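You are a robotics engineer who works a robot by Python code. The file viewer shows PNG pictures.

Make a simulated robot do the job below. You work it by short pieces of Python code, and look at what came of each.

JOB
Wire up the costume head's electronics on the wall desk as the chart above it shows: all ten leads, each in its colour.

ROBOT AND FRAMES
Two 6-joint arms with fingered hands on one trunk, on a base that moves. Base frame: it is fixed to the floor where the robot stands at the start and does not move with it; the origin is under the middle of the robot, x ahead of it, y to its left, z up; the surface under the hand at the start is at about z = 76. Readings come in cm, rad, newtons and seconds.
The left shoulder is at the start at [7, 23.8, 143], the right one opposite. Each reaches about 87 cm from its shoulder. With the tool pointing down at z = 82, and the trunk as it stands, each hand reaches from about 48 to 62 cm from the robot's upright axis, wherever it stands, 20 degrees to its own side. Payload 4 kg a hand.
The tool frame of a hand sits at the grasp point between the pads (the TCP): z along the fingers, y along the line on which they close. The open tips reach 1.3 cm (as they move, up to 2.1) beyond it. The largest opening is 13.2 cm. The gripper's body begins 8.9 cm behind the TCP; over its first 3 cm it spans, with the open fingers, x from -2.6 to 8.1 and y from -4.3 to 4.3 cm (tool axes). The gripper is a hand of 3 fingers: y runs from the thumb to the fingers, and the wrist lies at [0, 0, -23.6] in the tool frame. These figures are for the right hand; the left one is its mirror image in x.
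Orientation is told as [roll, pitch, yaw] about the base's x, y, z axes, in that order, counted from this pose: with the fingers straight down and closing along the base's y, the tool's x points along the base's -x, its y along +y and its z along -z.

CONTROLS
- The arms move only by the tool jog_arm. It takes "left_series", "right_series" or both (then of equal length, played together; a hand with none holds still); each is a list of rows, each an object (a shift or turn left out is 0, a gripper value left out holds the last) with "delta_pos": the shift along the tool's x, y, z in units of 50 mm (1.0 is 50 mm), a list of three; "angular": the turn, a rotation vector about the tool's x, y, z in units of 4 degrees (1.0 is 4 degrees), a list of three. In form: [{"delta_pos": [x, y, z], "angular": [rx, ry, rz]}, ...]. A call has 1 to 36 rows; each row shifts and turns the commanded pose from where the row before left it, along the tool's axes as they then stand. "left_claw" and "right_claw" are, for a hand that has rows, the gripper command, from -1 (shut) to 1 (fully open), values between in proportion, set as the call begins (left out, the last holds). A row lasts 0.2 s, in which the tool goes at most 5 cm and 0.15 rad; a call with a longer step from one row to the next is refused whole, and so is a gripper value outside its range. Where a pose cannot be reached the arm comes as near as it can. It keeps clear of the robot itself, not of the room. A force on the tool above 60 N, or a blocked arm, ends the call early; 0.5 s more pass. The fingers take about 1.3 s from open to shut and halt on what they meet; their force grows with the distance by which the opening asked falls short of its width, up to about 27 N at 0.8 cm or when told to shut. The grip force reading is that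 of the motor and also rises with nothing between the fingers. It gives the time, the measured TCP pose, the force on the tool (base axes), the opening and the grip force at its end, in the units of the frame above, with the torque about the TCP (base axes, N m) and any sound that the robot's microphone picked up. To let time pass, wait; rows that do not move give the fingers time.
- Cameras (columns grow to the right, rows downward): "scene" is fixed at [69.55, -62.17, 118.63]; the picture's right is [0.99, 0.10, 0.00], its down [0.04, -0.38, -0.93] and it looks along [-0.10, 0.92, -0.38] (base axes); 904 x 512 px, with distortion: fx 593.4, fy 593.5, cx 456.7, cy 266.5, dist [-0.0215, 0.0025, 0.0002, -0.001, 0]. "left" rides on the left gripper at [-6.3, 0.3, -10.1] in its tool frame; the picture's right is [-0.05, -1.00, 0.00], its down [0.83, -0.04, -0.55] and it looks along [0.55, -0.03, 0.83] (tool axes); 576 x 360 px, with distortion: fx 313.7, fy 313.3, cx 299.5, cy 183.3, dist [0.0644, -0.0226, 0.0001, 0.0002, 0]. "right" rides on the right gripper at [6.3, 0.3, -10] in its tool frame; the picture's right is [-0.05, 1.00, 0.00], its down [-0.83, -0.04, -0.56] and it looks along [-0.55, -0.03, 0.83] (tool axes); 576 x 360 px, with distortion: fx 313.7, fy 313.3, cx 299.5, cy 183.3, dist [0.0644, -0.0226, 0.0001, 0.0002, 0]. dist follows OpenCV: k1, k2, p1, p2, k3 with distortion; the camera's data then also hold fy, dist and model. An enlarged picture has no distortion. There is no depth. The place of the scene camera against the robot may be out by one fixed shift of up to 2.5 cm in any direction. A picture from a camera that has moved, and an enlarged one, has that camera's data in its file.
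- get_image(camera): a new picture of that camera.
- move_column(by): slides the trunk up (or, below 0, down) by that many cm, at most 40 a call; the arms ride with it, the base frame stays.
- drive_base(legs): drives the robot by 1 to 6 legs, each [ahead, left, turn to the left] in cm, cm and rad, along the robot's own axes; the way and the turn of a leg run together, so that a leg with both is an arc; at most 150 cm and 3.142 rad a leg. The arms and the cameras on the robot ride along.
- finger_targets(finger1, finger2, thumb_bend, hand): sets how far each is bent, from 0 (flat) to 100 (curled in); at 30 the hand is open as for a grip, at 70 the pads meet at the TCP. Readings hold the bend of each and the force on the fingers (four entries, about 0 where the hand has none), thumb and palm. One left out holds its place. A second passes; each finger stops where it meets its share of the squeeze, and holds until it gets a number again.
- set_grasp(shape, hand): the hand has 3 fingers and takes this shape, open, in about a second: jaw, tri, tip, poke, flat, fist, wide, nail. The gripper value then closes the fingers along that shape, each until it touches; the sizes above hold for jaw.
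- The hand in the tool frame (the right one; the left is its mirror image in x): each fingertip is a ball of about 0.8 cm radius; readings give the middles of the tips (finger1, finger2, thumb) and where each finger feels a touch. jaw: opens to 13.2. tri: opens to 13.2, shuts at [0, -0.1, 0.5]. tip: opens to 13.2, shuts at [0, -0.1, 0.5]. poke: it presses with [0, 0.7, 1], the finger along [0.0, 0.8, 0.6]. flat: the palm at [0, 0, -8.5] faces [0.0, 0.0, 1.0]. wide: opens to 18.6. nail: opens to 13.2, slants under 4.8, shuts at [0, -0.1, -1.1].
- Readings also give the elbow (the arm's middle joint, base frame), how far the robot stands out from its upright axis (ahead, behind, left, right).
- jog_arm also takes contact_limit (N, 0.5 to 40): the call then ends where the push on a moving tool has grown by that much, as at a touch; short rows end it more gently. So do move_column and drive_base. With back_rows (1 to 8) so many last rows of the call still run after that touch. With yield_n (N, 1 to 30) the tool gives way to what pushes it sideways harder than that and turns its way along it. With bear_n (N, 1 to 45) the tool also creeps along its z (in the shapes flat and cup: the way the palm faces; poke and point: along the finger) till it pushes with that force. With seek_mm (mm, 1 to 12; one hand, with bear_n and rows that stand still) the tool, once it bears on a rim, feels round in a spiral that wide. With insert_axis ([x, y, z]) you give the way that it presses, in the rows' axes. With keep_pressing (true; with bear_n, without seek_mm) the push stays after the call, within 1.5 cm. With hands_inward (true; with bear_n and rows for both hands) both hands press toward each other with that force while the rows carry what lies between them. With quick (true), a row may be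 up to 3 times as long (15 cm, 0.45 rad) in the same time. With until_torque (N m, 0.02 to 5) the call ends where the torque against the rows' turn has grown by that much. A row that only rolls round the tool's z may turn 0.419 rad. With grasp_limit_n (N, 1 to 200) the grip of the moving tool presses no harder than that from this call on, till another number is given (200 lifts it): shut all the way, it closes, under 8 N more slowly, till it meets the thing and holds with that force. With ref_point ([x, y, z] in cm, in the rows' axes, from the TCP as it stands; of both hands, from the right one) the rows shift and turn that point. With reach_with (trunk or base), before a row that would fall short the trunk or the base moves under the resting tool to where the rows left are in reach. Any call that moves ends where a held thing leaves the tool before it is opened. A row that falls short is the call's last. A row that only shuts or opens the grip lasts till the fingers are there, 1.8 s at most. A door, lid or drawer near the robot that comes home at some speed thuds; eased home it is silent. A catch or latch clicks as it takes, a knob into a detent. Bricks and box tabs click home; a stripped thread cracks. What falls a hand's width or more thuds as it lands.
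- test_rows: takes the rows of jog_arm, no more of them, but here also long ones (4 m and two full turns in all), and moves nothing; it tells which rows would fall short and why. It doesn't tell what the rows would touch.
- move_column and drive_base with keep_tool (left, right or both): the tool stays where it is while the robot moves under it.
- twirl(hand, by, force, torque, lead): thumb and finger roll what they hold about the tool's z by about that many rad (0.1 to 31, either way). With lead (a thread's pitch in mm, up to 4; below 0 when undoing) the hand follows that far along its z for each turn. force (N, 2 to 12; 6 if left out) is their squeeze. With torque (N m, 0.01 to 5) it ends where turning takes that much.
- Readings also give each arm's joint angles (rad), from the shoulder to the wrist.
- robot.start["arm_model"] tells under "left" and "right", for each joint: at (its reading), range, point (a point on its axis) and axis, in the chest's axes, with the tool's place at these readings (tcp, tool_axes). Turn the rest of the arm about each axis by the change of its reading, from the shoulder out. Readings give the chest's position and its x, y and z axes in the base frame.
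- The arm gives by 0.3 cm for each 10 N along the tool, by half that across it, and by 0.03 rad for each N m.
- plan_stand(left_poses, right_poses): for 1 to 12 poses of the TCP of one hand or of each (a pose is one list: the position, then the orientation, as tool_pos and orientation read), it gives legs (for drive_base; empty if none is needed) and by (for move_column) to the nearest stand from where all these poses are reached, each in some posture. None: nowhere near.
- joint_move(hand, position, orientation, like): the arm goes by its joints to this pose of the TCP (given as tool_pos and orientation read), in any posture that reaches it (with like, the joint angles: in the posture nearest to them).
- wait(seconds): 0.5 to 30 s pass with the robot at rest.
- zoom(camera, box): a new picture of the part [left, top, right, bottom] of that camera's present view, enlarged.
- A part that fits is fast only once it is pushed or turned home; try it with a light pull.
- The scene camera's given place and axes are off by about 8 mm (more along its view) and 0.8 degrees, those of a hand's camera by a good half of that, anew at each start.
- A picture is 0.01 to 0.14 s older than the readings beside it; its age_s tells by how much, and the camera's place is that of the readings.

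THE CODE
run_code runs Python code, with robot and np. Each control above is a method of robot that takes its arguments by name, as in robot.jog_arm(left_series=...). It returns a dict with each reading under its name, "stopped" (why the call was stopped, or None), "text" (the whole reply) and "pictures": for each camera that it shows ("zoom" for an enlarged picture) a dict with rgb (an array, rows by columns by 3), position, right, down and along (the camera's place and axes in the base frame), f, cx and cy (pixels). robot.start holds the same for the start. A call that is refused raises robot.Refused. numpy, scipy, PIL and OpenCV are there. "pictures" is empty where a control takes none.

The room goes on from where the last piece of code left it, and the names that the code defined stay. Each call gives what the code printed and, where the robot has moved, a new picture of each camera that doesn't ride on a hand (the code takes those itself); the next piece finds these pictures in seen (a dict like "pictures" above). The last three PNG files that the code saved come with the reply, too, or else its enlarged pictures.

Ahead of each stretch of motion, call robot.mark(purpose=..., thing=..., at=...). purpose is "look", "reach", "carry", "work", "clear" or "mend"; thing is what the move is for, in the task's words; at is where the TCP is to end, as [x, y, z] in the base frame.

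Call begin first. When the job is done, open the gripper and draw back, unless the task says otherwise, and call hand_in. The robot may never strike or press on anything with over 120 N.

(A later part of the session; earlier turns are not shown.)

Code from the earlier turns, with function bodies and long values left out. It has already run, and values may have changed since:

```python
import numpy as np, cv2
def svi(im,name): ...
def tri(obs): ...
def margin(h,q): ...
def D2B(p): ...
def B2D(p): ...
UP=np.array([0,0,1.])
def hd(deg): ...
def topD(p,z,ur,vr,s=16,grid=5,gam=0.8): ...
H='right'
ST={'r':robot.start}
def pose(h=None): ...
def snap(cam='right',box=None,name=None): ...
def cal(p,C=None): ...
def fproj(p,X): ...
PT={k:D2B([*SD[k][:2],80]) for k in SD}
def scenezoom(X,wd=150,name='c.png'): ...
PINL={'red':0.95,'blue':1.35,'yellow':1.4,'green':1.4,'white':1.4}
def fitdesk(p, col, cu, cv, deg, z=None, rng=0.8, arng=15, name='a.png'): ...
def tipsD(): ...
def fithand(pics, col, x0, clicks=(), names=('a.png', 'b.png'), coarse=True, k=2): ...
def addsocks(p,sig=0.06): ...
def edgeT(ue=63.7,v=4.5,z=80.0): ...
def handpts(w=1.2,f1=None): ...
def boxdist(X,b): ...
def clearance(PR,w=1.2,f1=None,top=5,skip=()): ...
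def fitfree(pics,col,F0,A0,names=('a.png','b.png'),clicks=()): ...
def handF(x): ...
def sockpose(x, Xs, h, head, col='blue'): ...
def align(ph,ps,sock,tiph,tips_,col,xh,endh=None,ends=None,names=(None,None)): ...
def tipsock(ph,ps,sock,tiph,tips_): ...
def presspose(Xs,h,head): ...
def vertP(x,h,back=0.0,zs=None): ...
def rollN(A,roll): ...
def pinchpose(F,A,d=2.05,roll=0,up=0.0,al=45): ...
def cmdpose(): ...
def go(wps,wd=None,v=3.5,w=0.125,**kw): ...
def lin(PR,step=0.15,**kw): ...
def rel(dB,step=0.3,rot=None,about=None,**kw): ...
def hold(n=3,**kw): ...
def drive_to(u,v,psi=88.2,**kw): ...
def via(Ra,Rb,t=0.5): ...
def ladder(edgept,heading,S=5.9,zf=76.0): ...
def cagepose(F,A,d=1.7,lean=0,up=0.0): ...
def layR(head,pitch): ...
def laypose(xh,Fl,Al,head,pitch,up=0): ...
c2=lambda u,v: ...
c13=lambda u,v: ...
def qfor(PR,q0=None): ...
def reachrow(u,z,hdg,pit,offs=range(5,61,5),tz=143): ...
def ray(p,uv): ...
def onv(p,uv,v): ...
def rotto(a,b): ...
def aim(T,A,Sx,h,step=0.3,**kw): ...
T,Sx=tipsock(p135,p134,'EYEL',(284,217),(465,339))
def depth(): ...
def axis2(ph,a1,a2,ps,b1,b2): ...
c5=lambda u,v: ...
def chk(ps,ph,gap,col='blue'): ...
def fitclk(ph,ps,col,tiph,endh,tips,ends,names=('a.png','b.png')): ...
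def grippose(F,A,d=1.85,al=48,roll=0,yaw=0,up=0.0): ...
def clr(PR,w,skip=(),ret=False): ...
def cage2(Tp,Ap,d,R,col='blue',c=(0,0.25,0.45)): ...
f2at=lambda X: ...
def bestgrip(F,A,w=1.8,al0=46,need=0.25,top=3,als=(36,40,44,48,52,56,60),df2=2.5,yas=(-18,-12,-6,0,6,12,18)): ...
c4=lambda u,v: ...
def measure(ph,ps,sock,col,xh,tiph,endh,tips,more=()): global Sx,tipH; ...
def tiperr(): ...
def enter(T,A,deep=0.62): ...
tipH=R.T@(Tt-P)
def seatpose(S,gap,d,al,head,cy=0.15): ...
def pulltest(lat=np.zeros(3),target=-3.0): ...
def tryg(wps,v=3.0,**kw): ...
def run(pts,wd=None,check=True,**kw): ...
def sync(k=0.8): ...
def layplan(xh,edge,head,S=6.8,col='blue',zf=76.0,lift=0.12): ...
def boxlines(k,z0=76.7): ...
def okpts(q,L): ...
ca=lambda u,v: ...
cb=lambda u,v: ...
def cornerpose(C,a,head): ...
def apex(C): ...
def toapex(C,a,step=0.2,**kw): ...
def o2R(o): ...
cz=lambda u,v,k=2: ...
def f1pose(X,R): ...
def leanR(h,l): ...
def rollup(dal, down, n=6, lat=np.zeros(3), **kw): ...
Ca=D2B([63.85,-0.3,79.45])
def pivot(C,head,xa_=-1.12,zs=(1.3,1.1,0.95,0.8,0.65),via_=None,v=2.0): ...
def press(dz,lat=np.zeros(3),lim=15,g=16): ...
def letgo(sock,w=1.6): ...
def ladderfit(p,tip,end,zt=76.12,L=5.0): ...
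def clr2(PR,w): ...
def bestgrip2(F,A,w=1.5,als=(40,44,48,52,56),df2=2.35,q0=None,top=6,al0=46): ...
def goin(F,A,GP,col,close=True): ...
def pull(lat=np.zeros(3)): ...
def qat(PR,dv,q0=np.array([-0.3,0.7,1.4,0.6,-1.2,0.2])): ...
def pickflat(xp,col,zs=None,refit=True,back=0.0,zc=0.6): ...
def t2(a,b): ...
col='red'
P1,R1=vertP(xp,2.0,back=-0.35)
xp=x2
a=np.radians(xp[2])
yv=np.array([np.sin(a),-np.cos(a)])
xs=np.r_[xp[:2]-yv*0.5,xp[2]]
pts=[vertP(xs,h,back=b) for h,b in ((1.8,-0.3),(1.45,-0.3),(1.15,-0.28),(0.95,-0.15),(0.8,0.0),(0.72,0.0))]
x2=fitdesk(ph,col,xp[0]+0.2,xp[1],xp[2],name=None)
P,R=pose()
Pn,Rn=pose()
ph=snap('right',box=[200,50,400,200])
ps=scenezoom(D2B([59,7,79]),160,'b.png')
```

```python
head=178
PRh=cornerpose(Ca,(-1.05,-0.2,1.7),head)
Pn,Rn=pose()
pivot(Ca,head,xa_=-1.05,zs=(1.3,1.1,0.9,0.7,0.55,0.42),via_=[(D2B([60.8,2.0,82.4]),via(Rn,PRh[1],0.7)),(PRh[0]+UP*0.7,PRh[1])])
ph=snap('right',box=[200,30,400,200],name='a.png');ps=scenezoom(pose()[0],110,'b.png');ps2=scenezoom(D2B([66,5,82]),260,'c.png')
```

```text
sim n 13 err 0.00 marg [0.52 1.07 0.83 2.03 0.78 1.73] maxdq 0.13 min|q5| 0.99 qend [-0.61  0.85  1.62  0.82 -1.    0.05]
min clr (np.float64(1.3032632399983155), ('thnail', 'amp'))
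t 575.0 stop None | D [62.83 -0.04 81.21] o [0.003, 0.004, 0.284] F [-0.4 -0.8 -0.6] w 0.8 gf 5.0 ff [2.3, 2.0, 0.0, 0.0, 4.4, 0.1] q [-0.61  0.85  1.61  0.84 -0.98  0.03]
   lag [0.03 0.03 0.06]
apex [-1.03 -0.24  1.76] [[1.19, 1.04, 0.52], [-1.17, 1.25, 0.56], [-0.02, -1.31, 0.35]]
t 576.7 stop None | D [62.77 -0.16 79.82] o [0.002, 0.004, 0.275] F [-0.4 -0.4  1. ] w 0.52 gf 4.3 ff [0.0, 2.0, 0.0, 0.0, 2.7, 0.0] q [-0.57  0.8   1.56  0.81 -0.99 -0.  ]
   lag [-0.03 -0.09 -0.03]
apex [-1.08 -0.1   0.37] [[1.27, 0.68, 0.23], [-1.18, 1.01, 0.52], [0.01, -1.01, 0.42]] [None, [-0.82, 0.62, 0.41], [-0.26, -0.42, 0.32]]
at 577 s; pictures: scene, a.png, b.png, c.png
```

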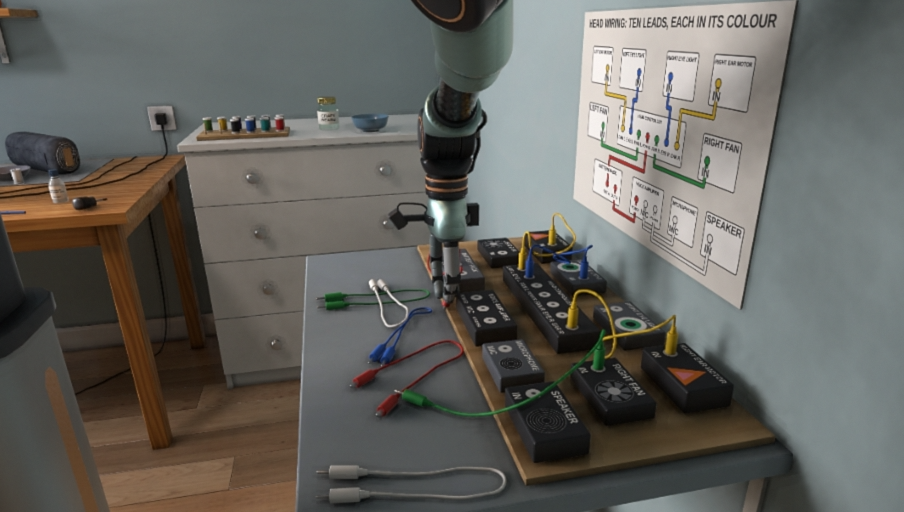

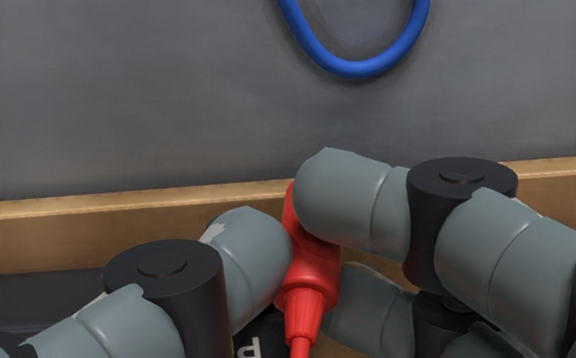

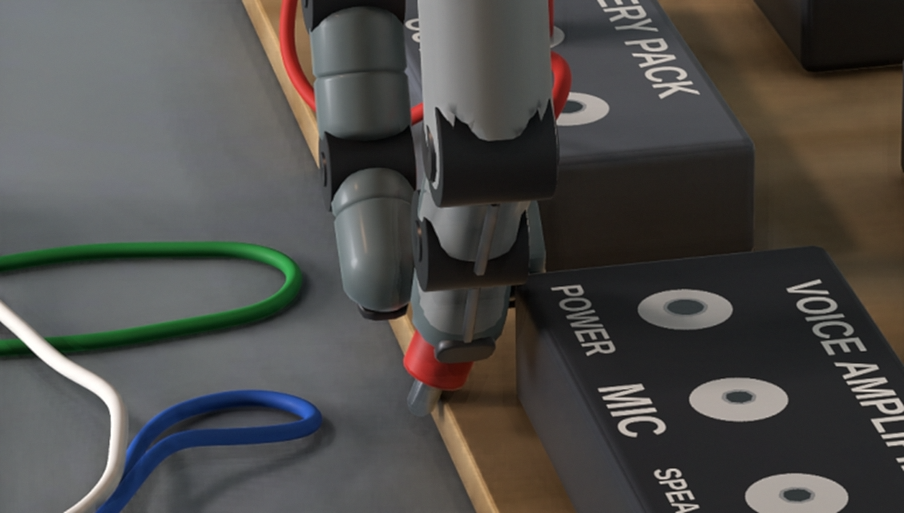

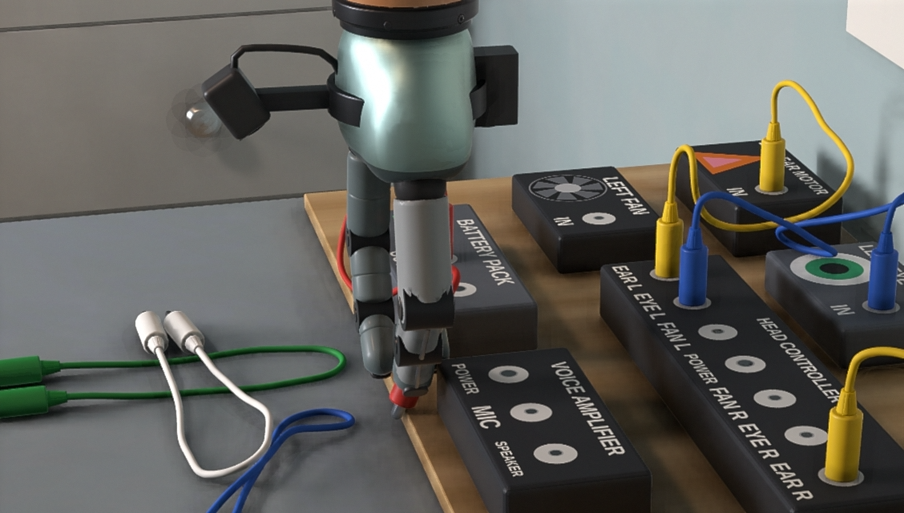

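```python
xh=fithand([ph,ps],'red',np.array([-0.1,0.2,1.0,25,5.]),clicks=[(1,'tip',(416,416)),(0,'end',(301,339))])
for hh in (-10,5,20,35):
    PR=sockpose(xh,PT['POWER'],2.0,hh,'red');q,e,m=qfor(PR);PR0=sockpose(xh,PT['POWER'],0.0,hh,'red');print(hh,q.round(2),round(e,2),margin(H,q).round(2),clr(PR0,1.2,ret=True))
```

```text
in hand [-0.15  0.2   1.08 19.64  5.63] score [np.float64(0.25), np.float64(0.17)] click 0.011
   tip s -0.28 dist 1.70 [ 1.51  0.51 -0.59]
   tip s -0.79 dist 1.19 [-0.77  0.89  0.18]
   tip s -0.68 dist 1.20 [ 0.39 -1.14 -0.02]
-10 [-0.75  1.04  1.57  0.59 -0.92  0.15] 0.0 [0.4  1.44 0.95 2.27 1.09 2.85] (np.float64(0.41045381172831696), ('f1nail', 'ctl'))
5 [-0.85  1.08  1.59  0.54 -0.77  0.01] 0.0 [0.3  1.48 0.92 2.33 1.24 2.99] (np.float64(0.41045381172831696), ('f1nail', 'ctl'))
20 [-0.94  1.13  1.59  0.48 -0.61 -0.13] 0.0 [0.21 1.44 0.92 2.38 1.4  2.88] (np.float64(0.41045381172831696), ('f1nail', 'ctl'))
35 [-1.01  1.16  1.57  0.44 -0.44 -0.29] 0.0 [0.14 1.4  0.94 2.42 1.56 2.72] (np.float64(0.41045381172831696), ('f1nail', 'ctl'))
at 577 s; pictures: a.png, b.png
```

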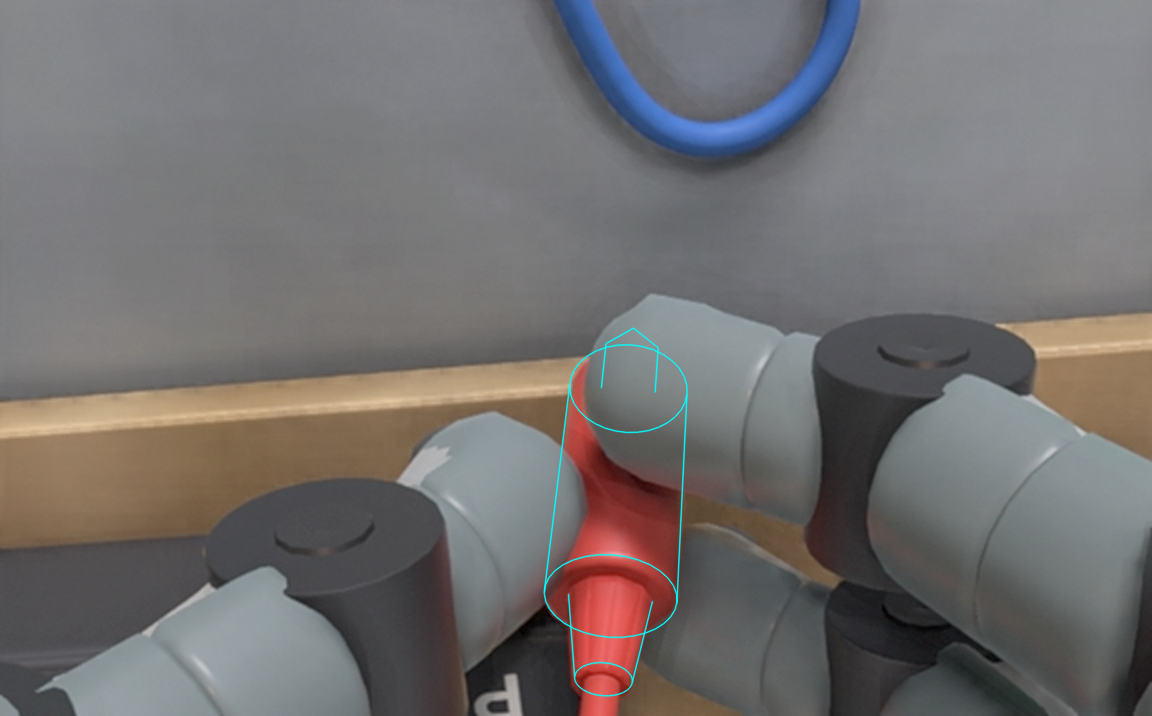

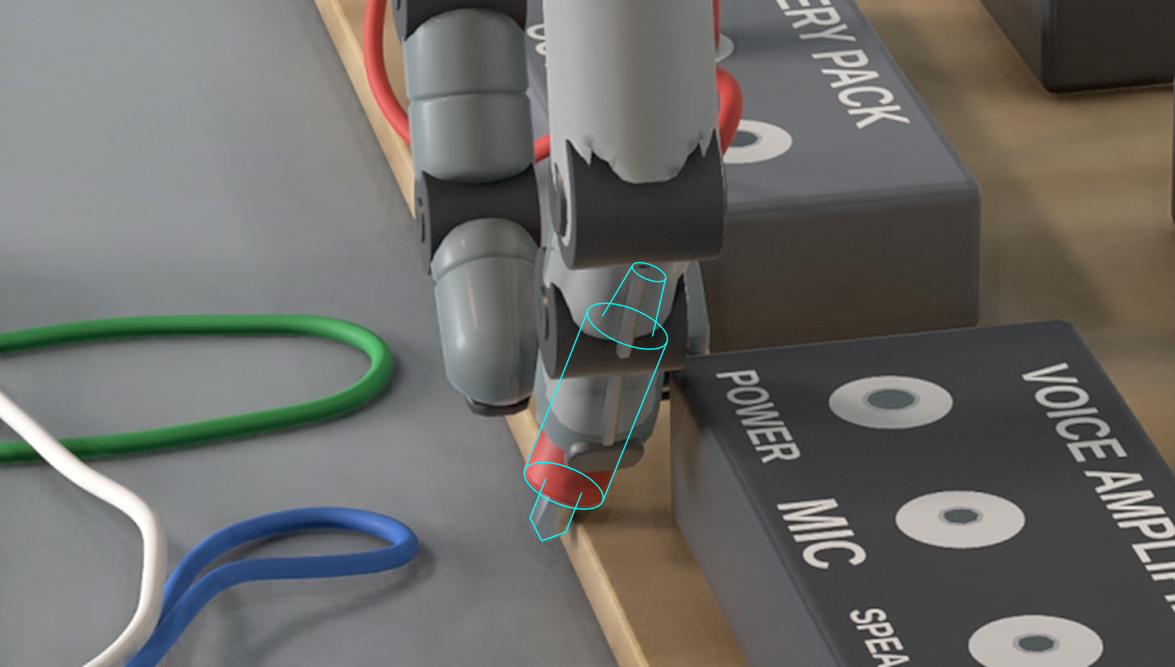

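```python
s='POWER';head=12
xg=xh.copy();xg[3]=24
PRs=sockpose(xg,PT[s],2.0,head,col)
robot.mark(purpose='carry',thing='red lead: second plug, to controller POWER',at=sockpose(xg,PT[s],0,head,col)[0].round(1).tolist())
Pn,Rn=cmdpose()
tryg([(Pn+UP*1.6+Rn[:,0]*0.35,Rn),(D2B([63.2,-0.5,84.0]),via(Rn,PRs[1],0.3)),(D2B([69,-3,84.8]),via(Rn,PRs[1],0.85)),(PRs[0]+D2B([-1.5,0,0.6]),PRs[1]),PRs],v=2.4,wd=0,grasp_limit_n=5)
print(ST['r']['right_fingertips'])
ph=snap('right',box=[220,30,412,230],name='a.png'); ps=scenezoom(PT[s]+UP*2.5,110,'b.png')
```

```text
sim n 10 err 0.00 marg [0.25 1.24 0.7  2.05 0.98 2.86] maxdq 0.10 min|q5| 0.75 qend [-0.88  1.05  1.62  0.35 -0.75  0.08]
min clr (np.float64(2.6951957421688775), ('f1nail', 'ctl'))
t 579.1 stop None | D [75.89 -4.58 83.83] o [-0.107, -0.417, 0.788] F [-0.4  0.6  0.4] w 0.3 gf 3.1 ff [0.0, 2.3, 0.1, 0.0, 2.1, 0.0] q [-0.87  1.04  1.61  0.35 -0.74  0.07]
   lag [-0.12  0.11 -0.11]
[[1.2, 0.71, 0.42], [-1.18, 1.01, 0.52], [0.01, -1.01, 0.42]]
at 579 s; pictures: scene, a.png, b.png
```

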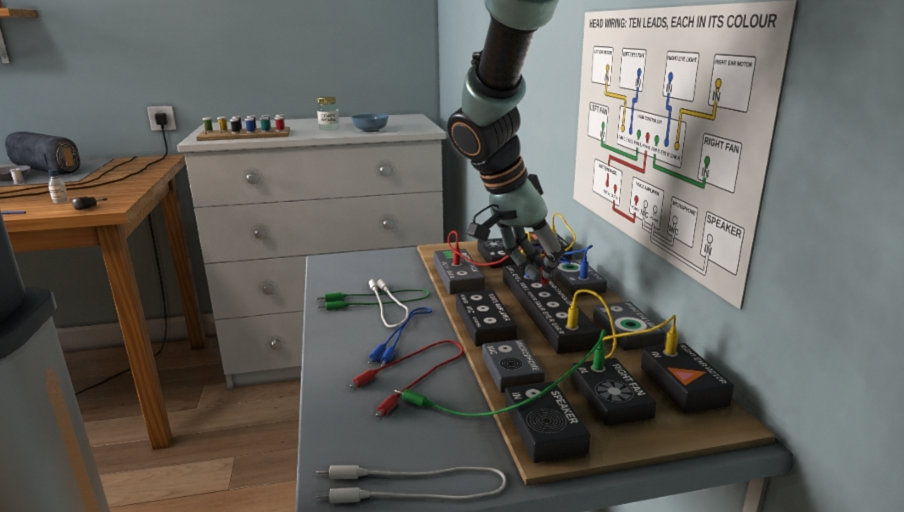

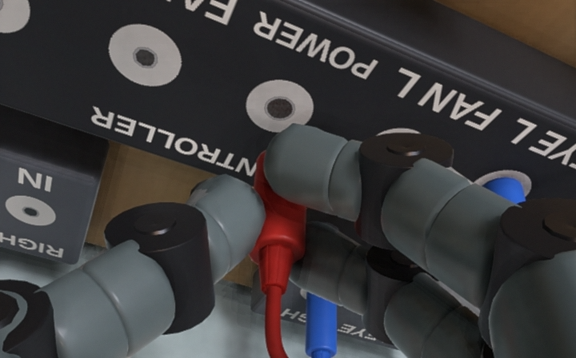

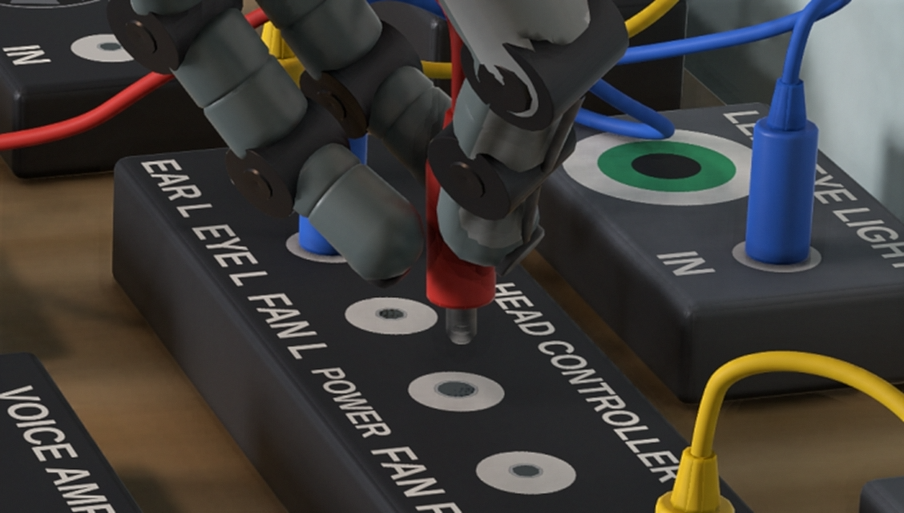

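```python
def measure2(ph,ps,s,col,x0,clicks,tips):
    x2=fithand([ph,ps],col,x0,clicks=clicks,coarse=False)
    qh=cal(ph);F_,A_=handF(x2);Tt=qh['tp']+qh['tR']@(F_+A_*PINL[col]);tiph=fproj(qh,Tt)[0]
    global tipH,Sx
    T,Sx=tipsock(ph,ps,s,tuple(tiph),tips)
    A=qh['tR']@A_;print('axis',B2D(A).round(3),'sock-PT',B2D(Sx-PT[s]).round(2))
    tipH=pose()[1].T@(T-pose()[0]);return T,A,x2
T,A,xh=measure2(ph,ps,s,col,xg,[(1,'tip',(462,345)),(0,'end',(273,285))],(462,345))
```

```text
in hand [-0.22  0.26  1.26 19.94  4.98] score [np.float64(0.26), np.float64(0.41)] click 0.027
   tip s -0.27 dist 1.69 [ 1.51  0.47 -0.59]
   tip s -0.96 dist 1.06 [-0.63  0.83  0.15]
   tip s -0.82 dist 1.30 [ 0.51 -1.2  -0.07]
tip-socket [0.19 0.26 0.79] [[279.1, 107.0], [455.8, 390.9]]
axis [ 0.069  0.02  -0.997] sock-PT [ 0.04 -0.01 -0.01]
at 579 s; pictures: a.png, b.png
```

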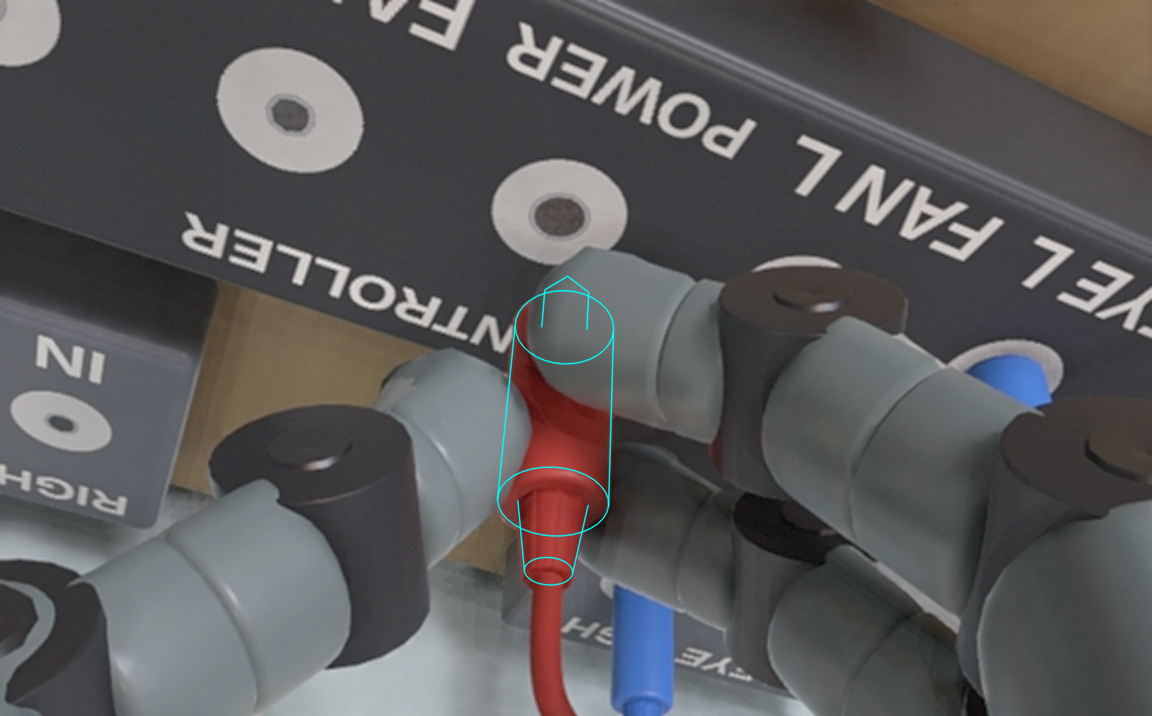

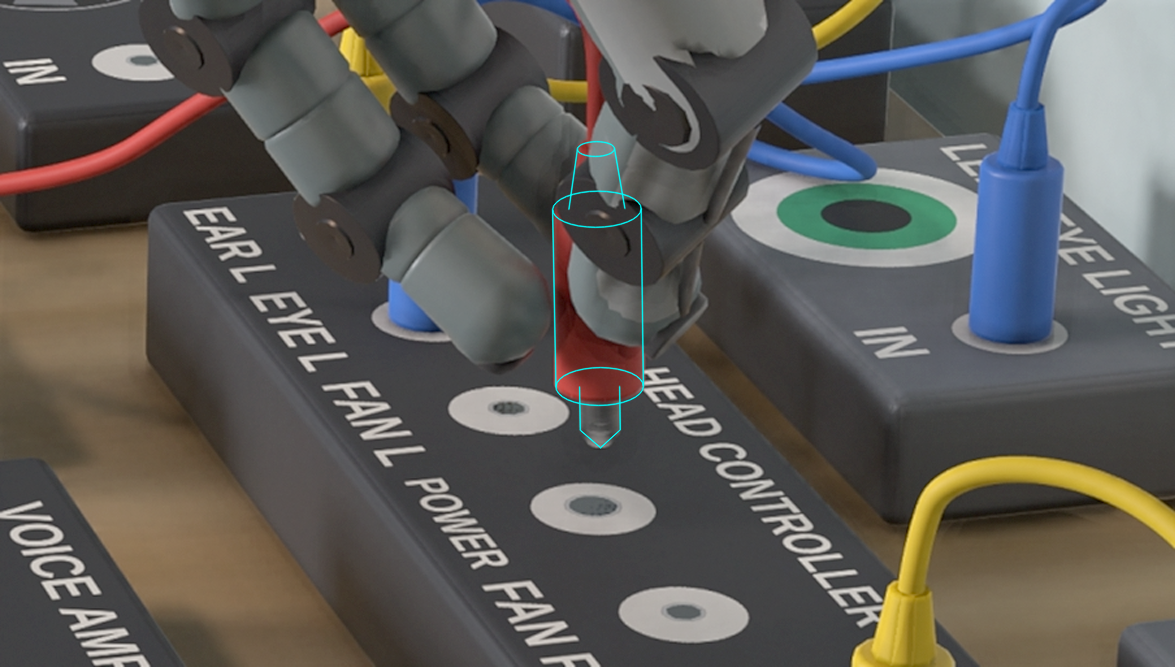

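```python
robot.mark(purpose='work',thing='red plug into controller POWER',at=sockpose(xh,Sx,0,head,col)[0].round(1).tolist())
A2=A*0.8-UP*0.2;A2/=np.linalg.norm(A2)
d=enter(T,A2,deep=0.45)
ph=snap('right'); ps=scenezoom(PT[s]+UP*1.5,80,'b.png');chk(ps,ph,0.95-d,col);print(ST['r']['right_fingertips'],ST['r'].get('right_touch'))
```

```text
t 580.6 stop None | D [76.   -4.76 83.51] o [-0.092, -0.361, 0.782] F [-0.8  0.2 -0.1] w 0.3 gf 2.9 ff [0.0, 2.2, 0.0, 0.0, 2.1, 0.1] q [-0.88  1.06  1.59  0.46 -0.7  -0.01]
   lag [ 0.06  0.08 -0.03]
   tip rel socket [0.11 0.04 0.42]
t 582.3 stop None | D [75.75 -4.95 82.76] o [-0.092, -0.363, 0.783] F [-0.1 -0.2  2. ] w 0.3 gf 4.4 ff [0.0, 2.9, 0.0, 0.0, 2.6, 0.0] q [-0.84  1.02  1.56  0.45 -0.71 -0.06]
   lag [-0.14 -0.13  0.11]
   tip rel socket [-0.14 -0.15 -0.33]
[[1.2, 0.71, 0.42], [-1.18, 1.01, 0.52], [0.01, -1.01, 0.42]] [None, [-0.76, 0.61, 0.5], [-0.22, -0.35, 0.49]]
at 582 s; pictures: scene, a.png, b.png
```

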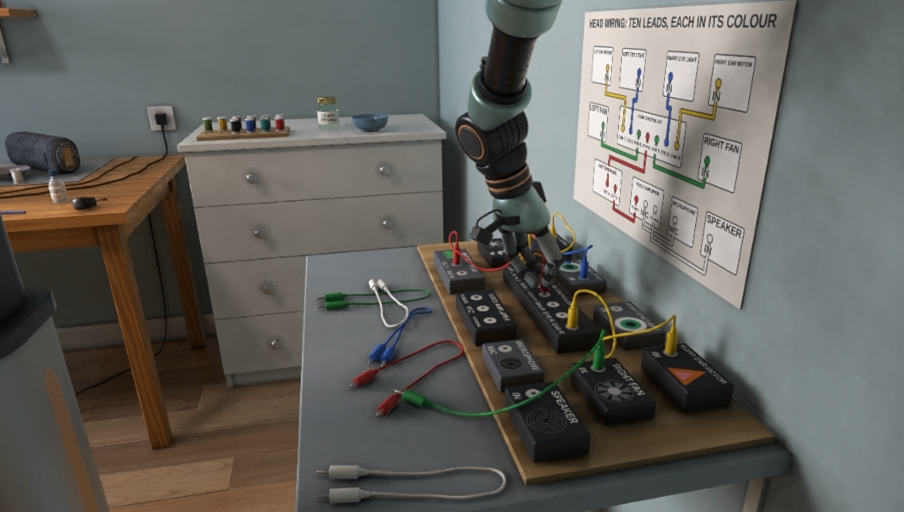

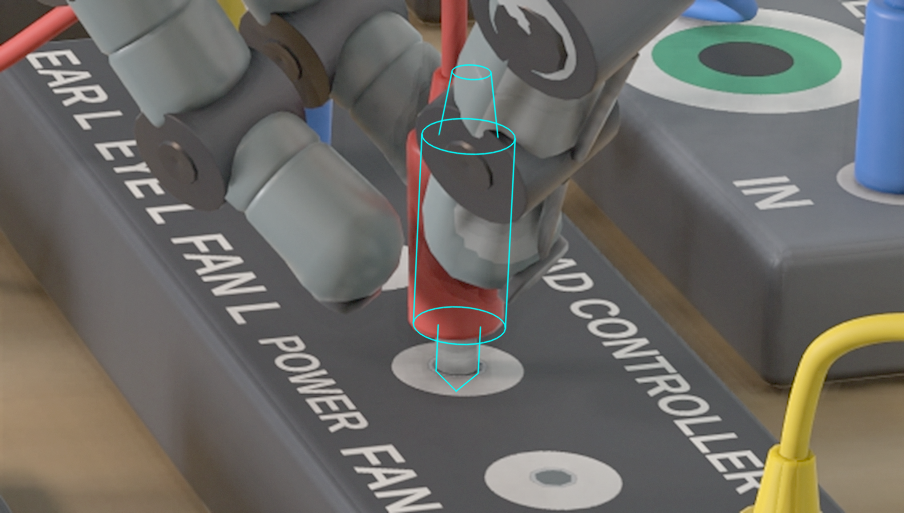

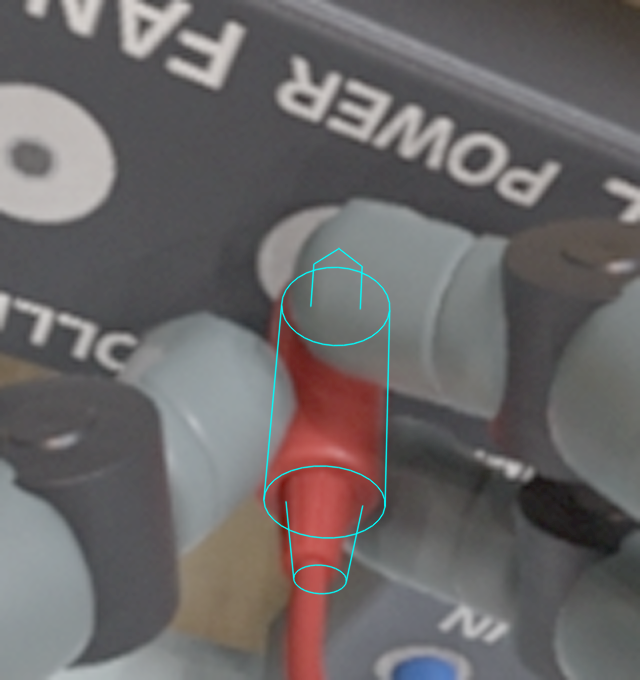

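```python
press(1.3,lat=D2B([0.22,0.12,0]),lim=14);d=depth()
ph=snap('right'); ps=scenezoom(PT[s]+UP*1.5,80,'b.png');chk(ps,ph,0,col)
```

```text
t 585.0 stop stopped in row 11 (right hand): the force on the tool changed by as much as was asked; the commanded pose now lies on the row's line, as far along as the tool got | D [76.12 -4.89 82.32] o [-0.092, -0.365, 0.783] F [ 1.  -0.8  6.3] w 0.09 gf 16.6 ff [0.1, 11.5, 0.1, 0.0, 15.0, 0.0] q [-0.82  0.99  1.53  0.46 -0.71 -0.09]
[[1.21, 0.24, 0.16], [-1.22, 1.14, 0.56], [0.02, -0.62, 0.17]] [None, [-0.91, 0.95, 0.52], [0.01, -0.07, 0.3]] [2.07643243 2.49643243 2.56643243]
   tip rel socket [ 0.24 -0.09 -0.77]
at 585 s; pictures: scene, a.png, b.png
```

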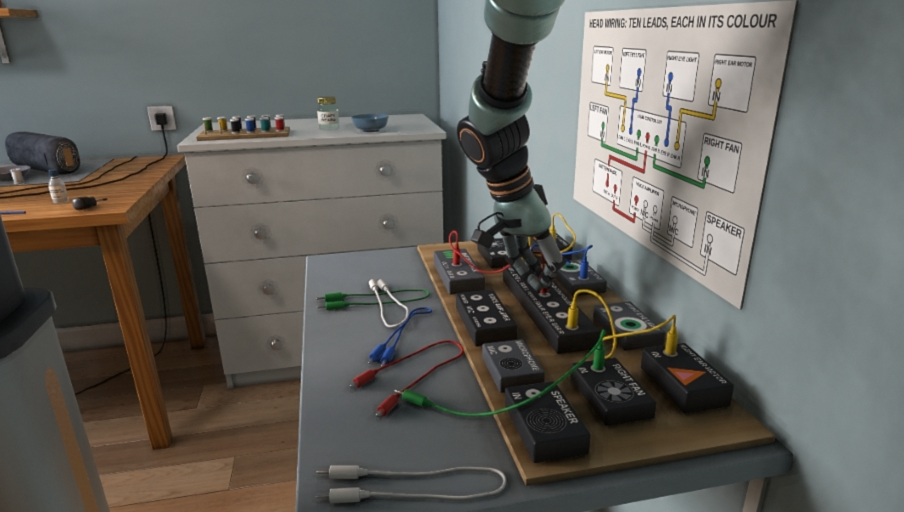

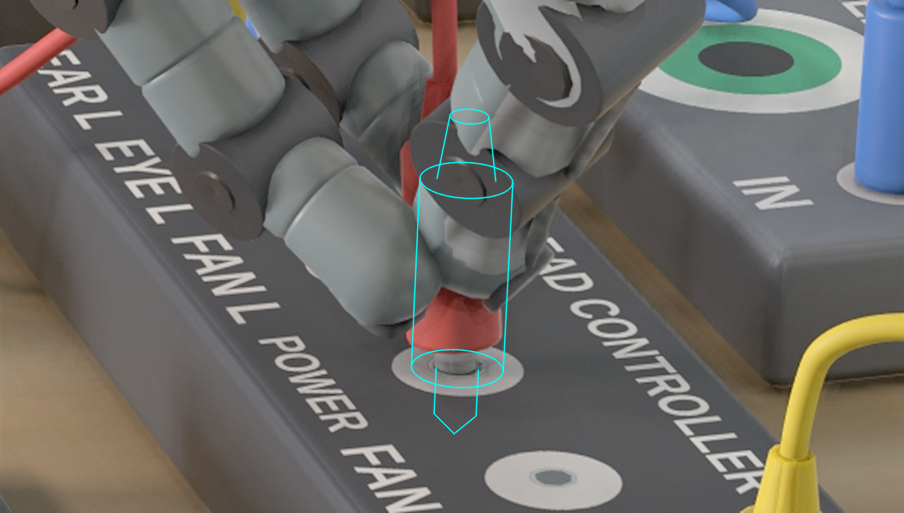

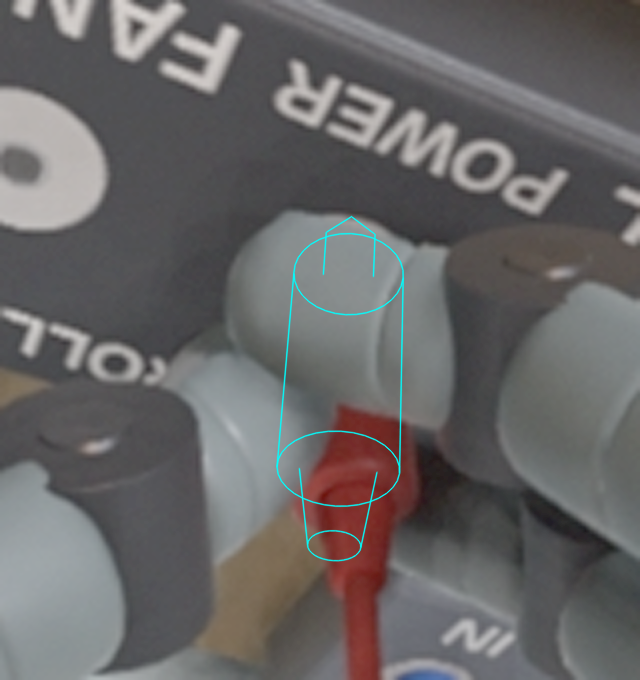

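```python
phz=snap('right',box=[220,30,412,230],name='c.png')
qs=cal(ps);qh=cal(phz)
svi((255*(np.asarray(ps['rgb'])/255.)**0.55).astype(np.uint8),'a.png')
svi((255*(np.asarray(phz['rgb'])/255.)**0.55).astype(np.uint8),'b.png')
print(fproj(qh,Sx+UP*4.2),fproj(qs,Sx+UP*4.2))
```

```text
[[281.7154651  303.27165373]] [[470.96265043  73.32964228]]
at 585 s; pictures: c.png, a.png, b.png
```

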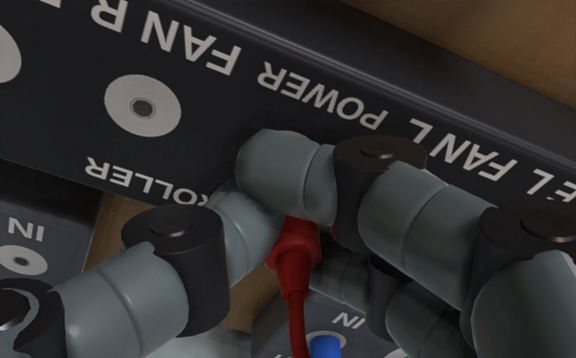

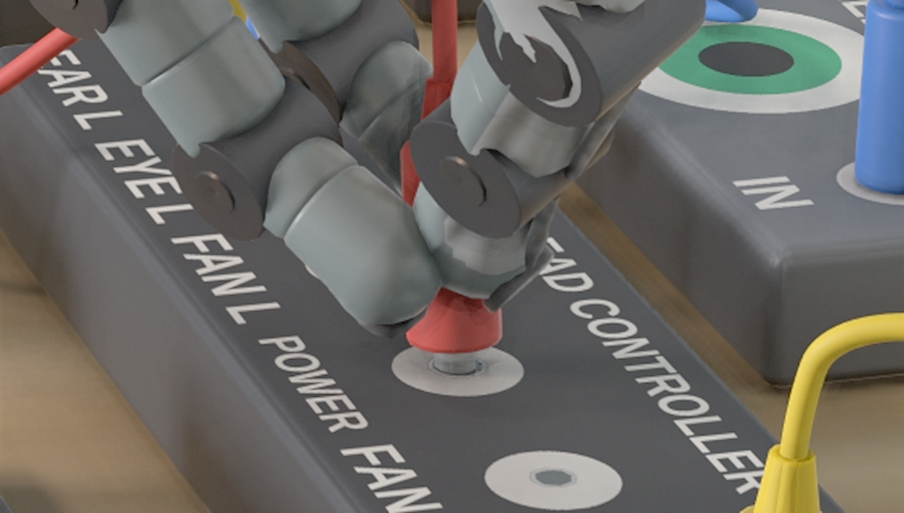

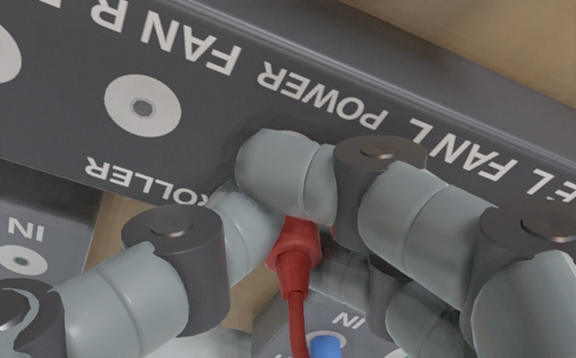

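```python
E,e=tri([(qh,(295,293)),(qs,(441,81))]);dE=B2D(E-Sx);print(dE,e)
lat=-D2B([dE[0],dE[1],0])*0.7;print(B2D(lat))
Pn,Rn=cmdpose()
run([(Pn+lat*0.5,Rn),(Pn+lat-UP*0.05,Rn)],wd=0,grasp_limit_n=16)
phz=snap('right',box=[220,30,412,230]); ps=scenezoom(PT[s]+UP*1.5,80,'b.png');ph=snap('right');chk(ps,ph,0.45,col)
print(ST['r']['right_fingertips'],ST['r'].get('right_touch'))
```

```text
[-0.34890893  0.12976619  4.09420558] [0.015672549033309325, 0.01567254903333168]
[ 0.24423625 -0.09083633  0.        ]
t 585.7 stop None | D [76.21 -4.88 82.29] o [-0.087, -0.365, 0.784] F [0.1 1.2 6.8] w 0.08 gf 15.6 ff [0.0, 12.0, 0.0, 0.0, 15.3, 0.0] q [-0.82  0.99  1.52  0.46 -0.7  -0.1 ]
   lag [-0.16  0.1   0.02]
[[1.21, 0.24, 0.16], [-1.23, 1.17, 0.55], [0.0, -0.5, 0.22]] [None, [-0.94, 0.92, 0.51], [-0.04, -0.1, 0.24]]
at 586 s; pictures: scene, z.png, a.png, b.png
```

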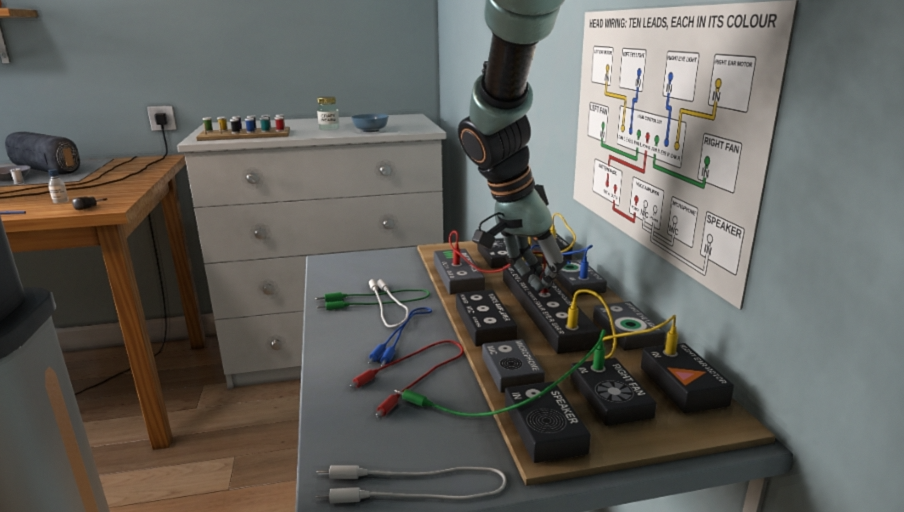

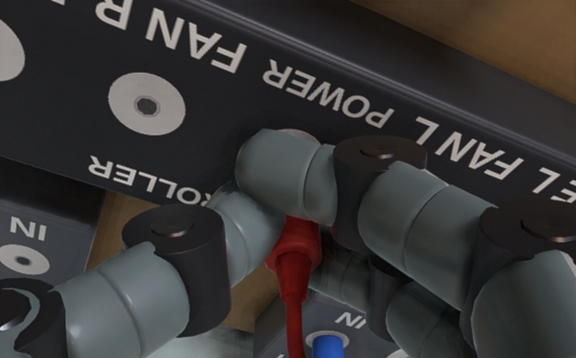

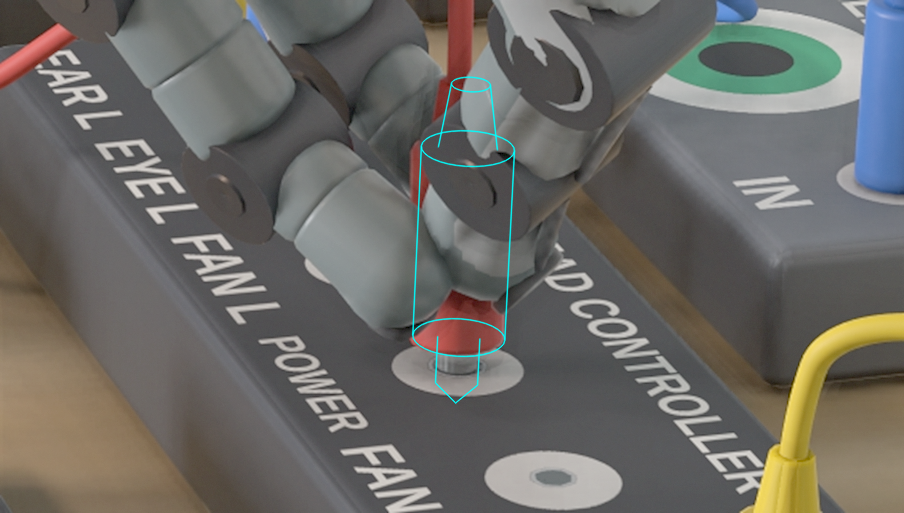

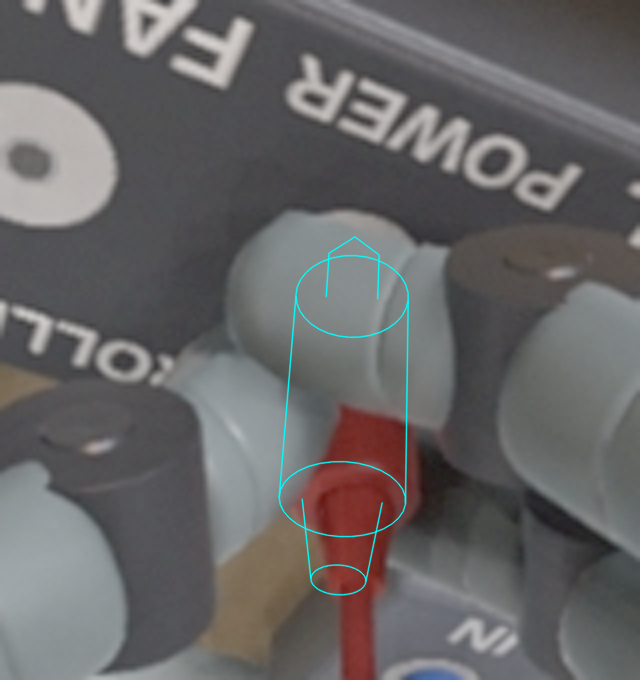

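```python
press(0.85,lat=D2B([0.08,-0.1,0]),lim=14)
ph=snap('right'); ps=scenezoom(PT[s]+UP*1.5,80,'b.png');chk(ps,ph,0,col)
```

```text
t 587.5 stop None | D [76.24 -5.   81.79] o [-0.09, -0.369, 0.782] F [ 0.6  0.2 13.7] w 0.28 gf 15.7 ff [0.0, 15.2, 0.1, 0.0, 18.0, 0.0] q [-0.79  0.96  1.5   0.45 -0.7  -0.13]
   lag [-0.21  0.08  0.37]
[[1.26, 0.17, 0.12], [-1.17, 1.1, 0.53], [0.03, -0.58, 0.19]] [None, [-0.97, 0.77, 0.45], [-0.06, -0.05, 0.19]] [1.56643243 1.98643243 2.00643243]
at 588 s; pictures: scene, a.png, b.png
```

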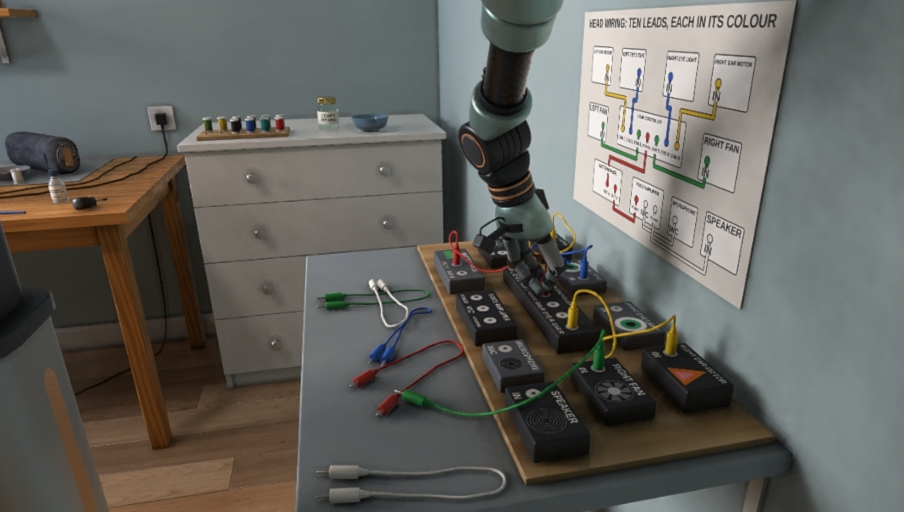

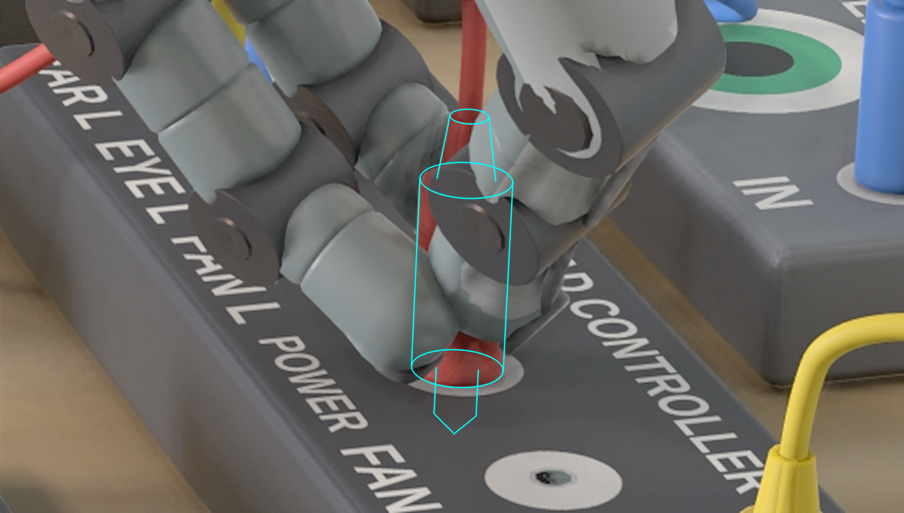

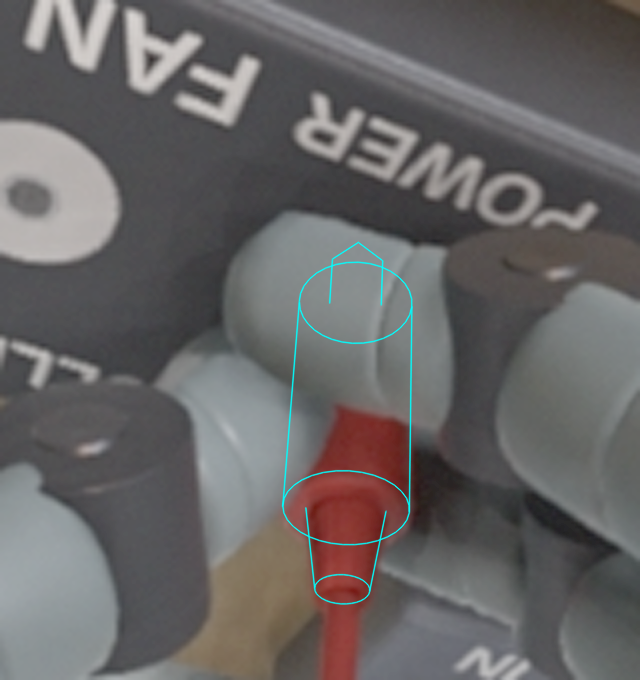

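```python
fz=pull();print('pull',fz)
ph=snap('right'); ps=scenezoom(PT[s]+UP*1.5,80,'b.png');chk(ps,ph,0,col)
ps2=scenezoom(D2B([57,-17,77]),330,'c.png')
```

```text
t 588.5 stop None | D [76.36 -4.97 81.87] o [-0.091, -0.363, 0.782] F [-2.5  0.7  3.2] w 0.11 gf 9.2 ff [0.1, 8.4, 0.0, 0.1, 9.3, 0.0] q [-0.8   0.98  1.51  0.46 -0.7  -0.12]
   lag [-0.09  0.11 -0.2 ]
t 588.9 stop None | D [76.38 -4.98 81.92] o [-0.091, -0.361, 0.781] F [-2.2  0.5 -0.6] w 0.09 gf 8.7 ff [0.0, 7.5, 0.1, 0.0, 7.7, 0.1] q [-0.81  0.98  1.51  0.46 -0.7  -0.11]
   lag [-0.07  0.11 -0.33]
pull -0.6
at 589 s; pictures: scene, a.png, b.png, c.png
```

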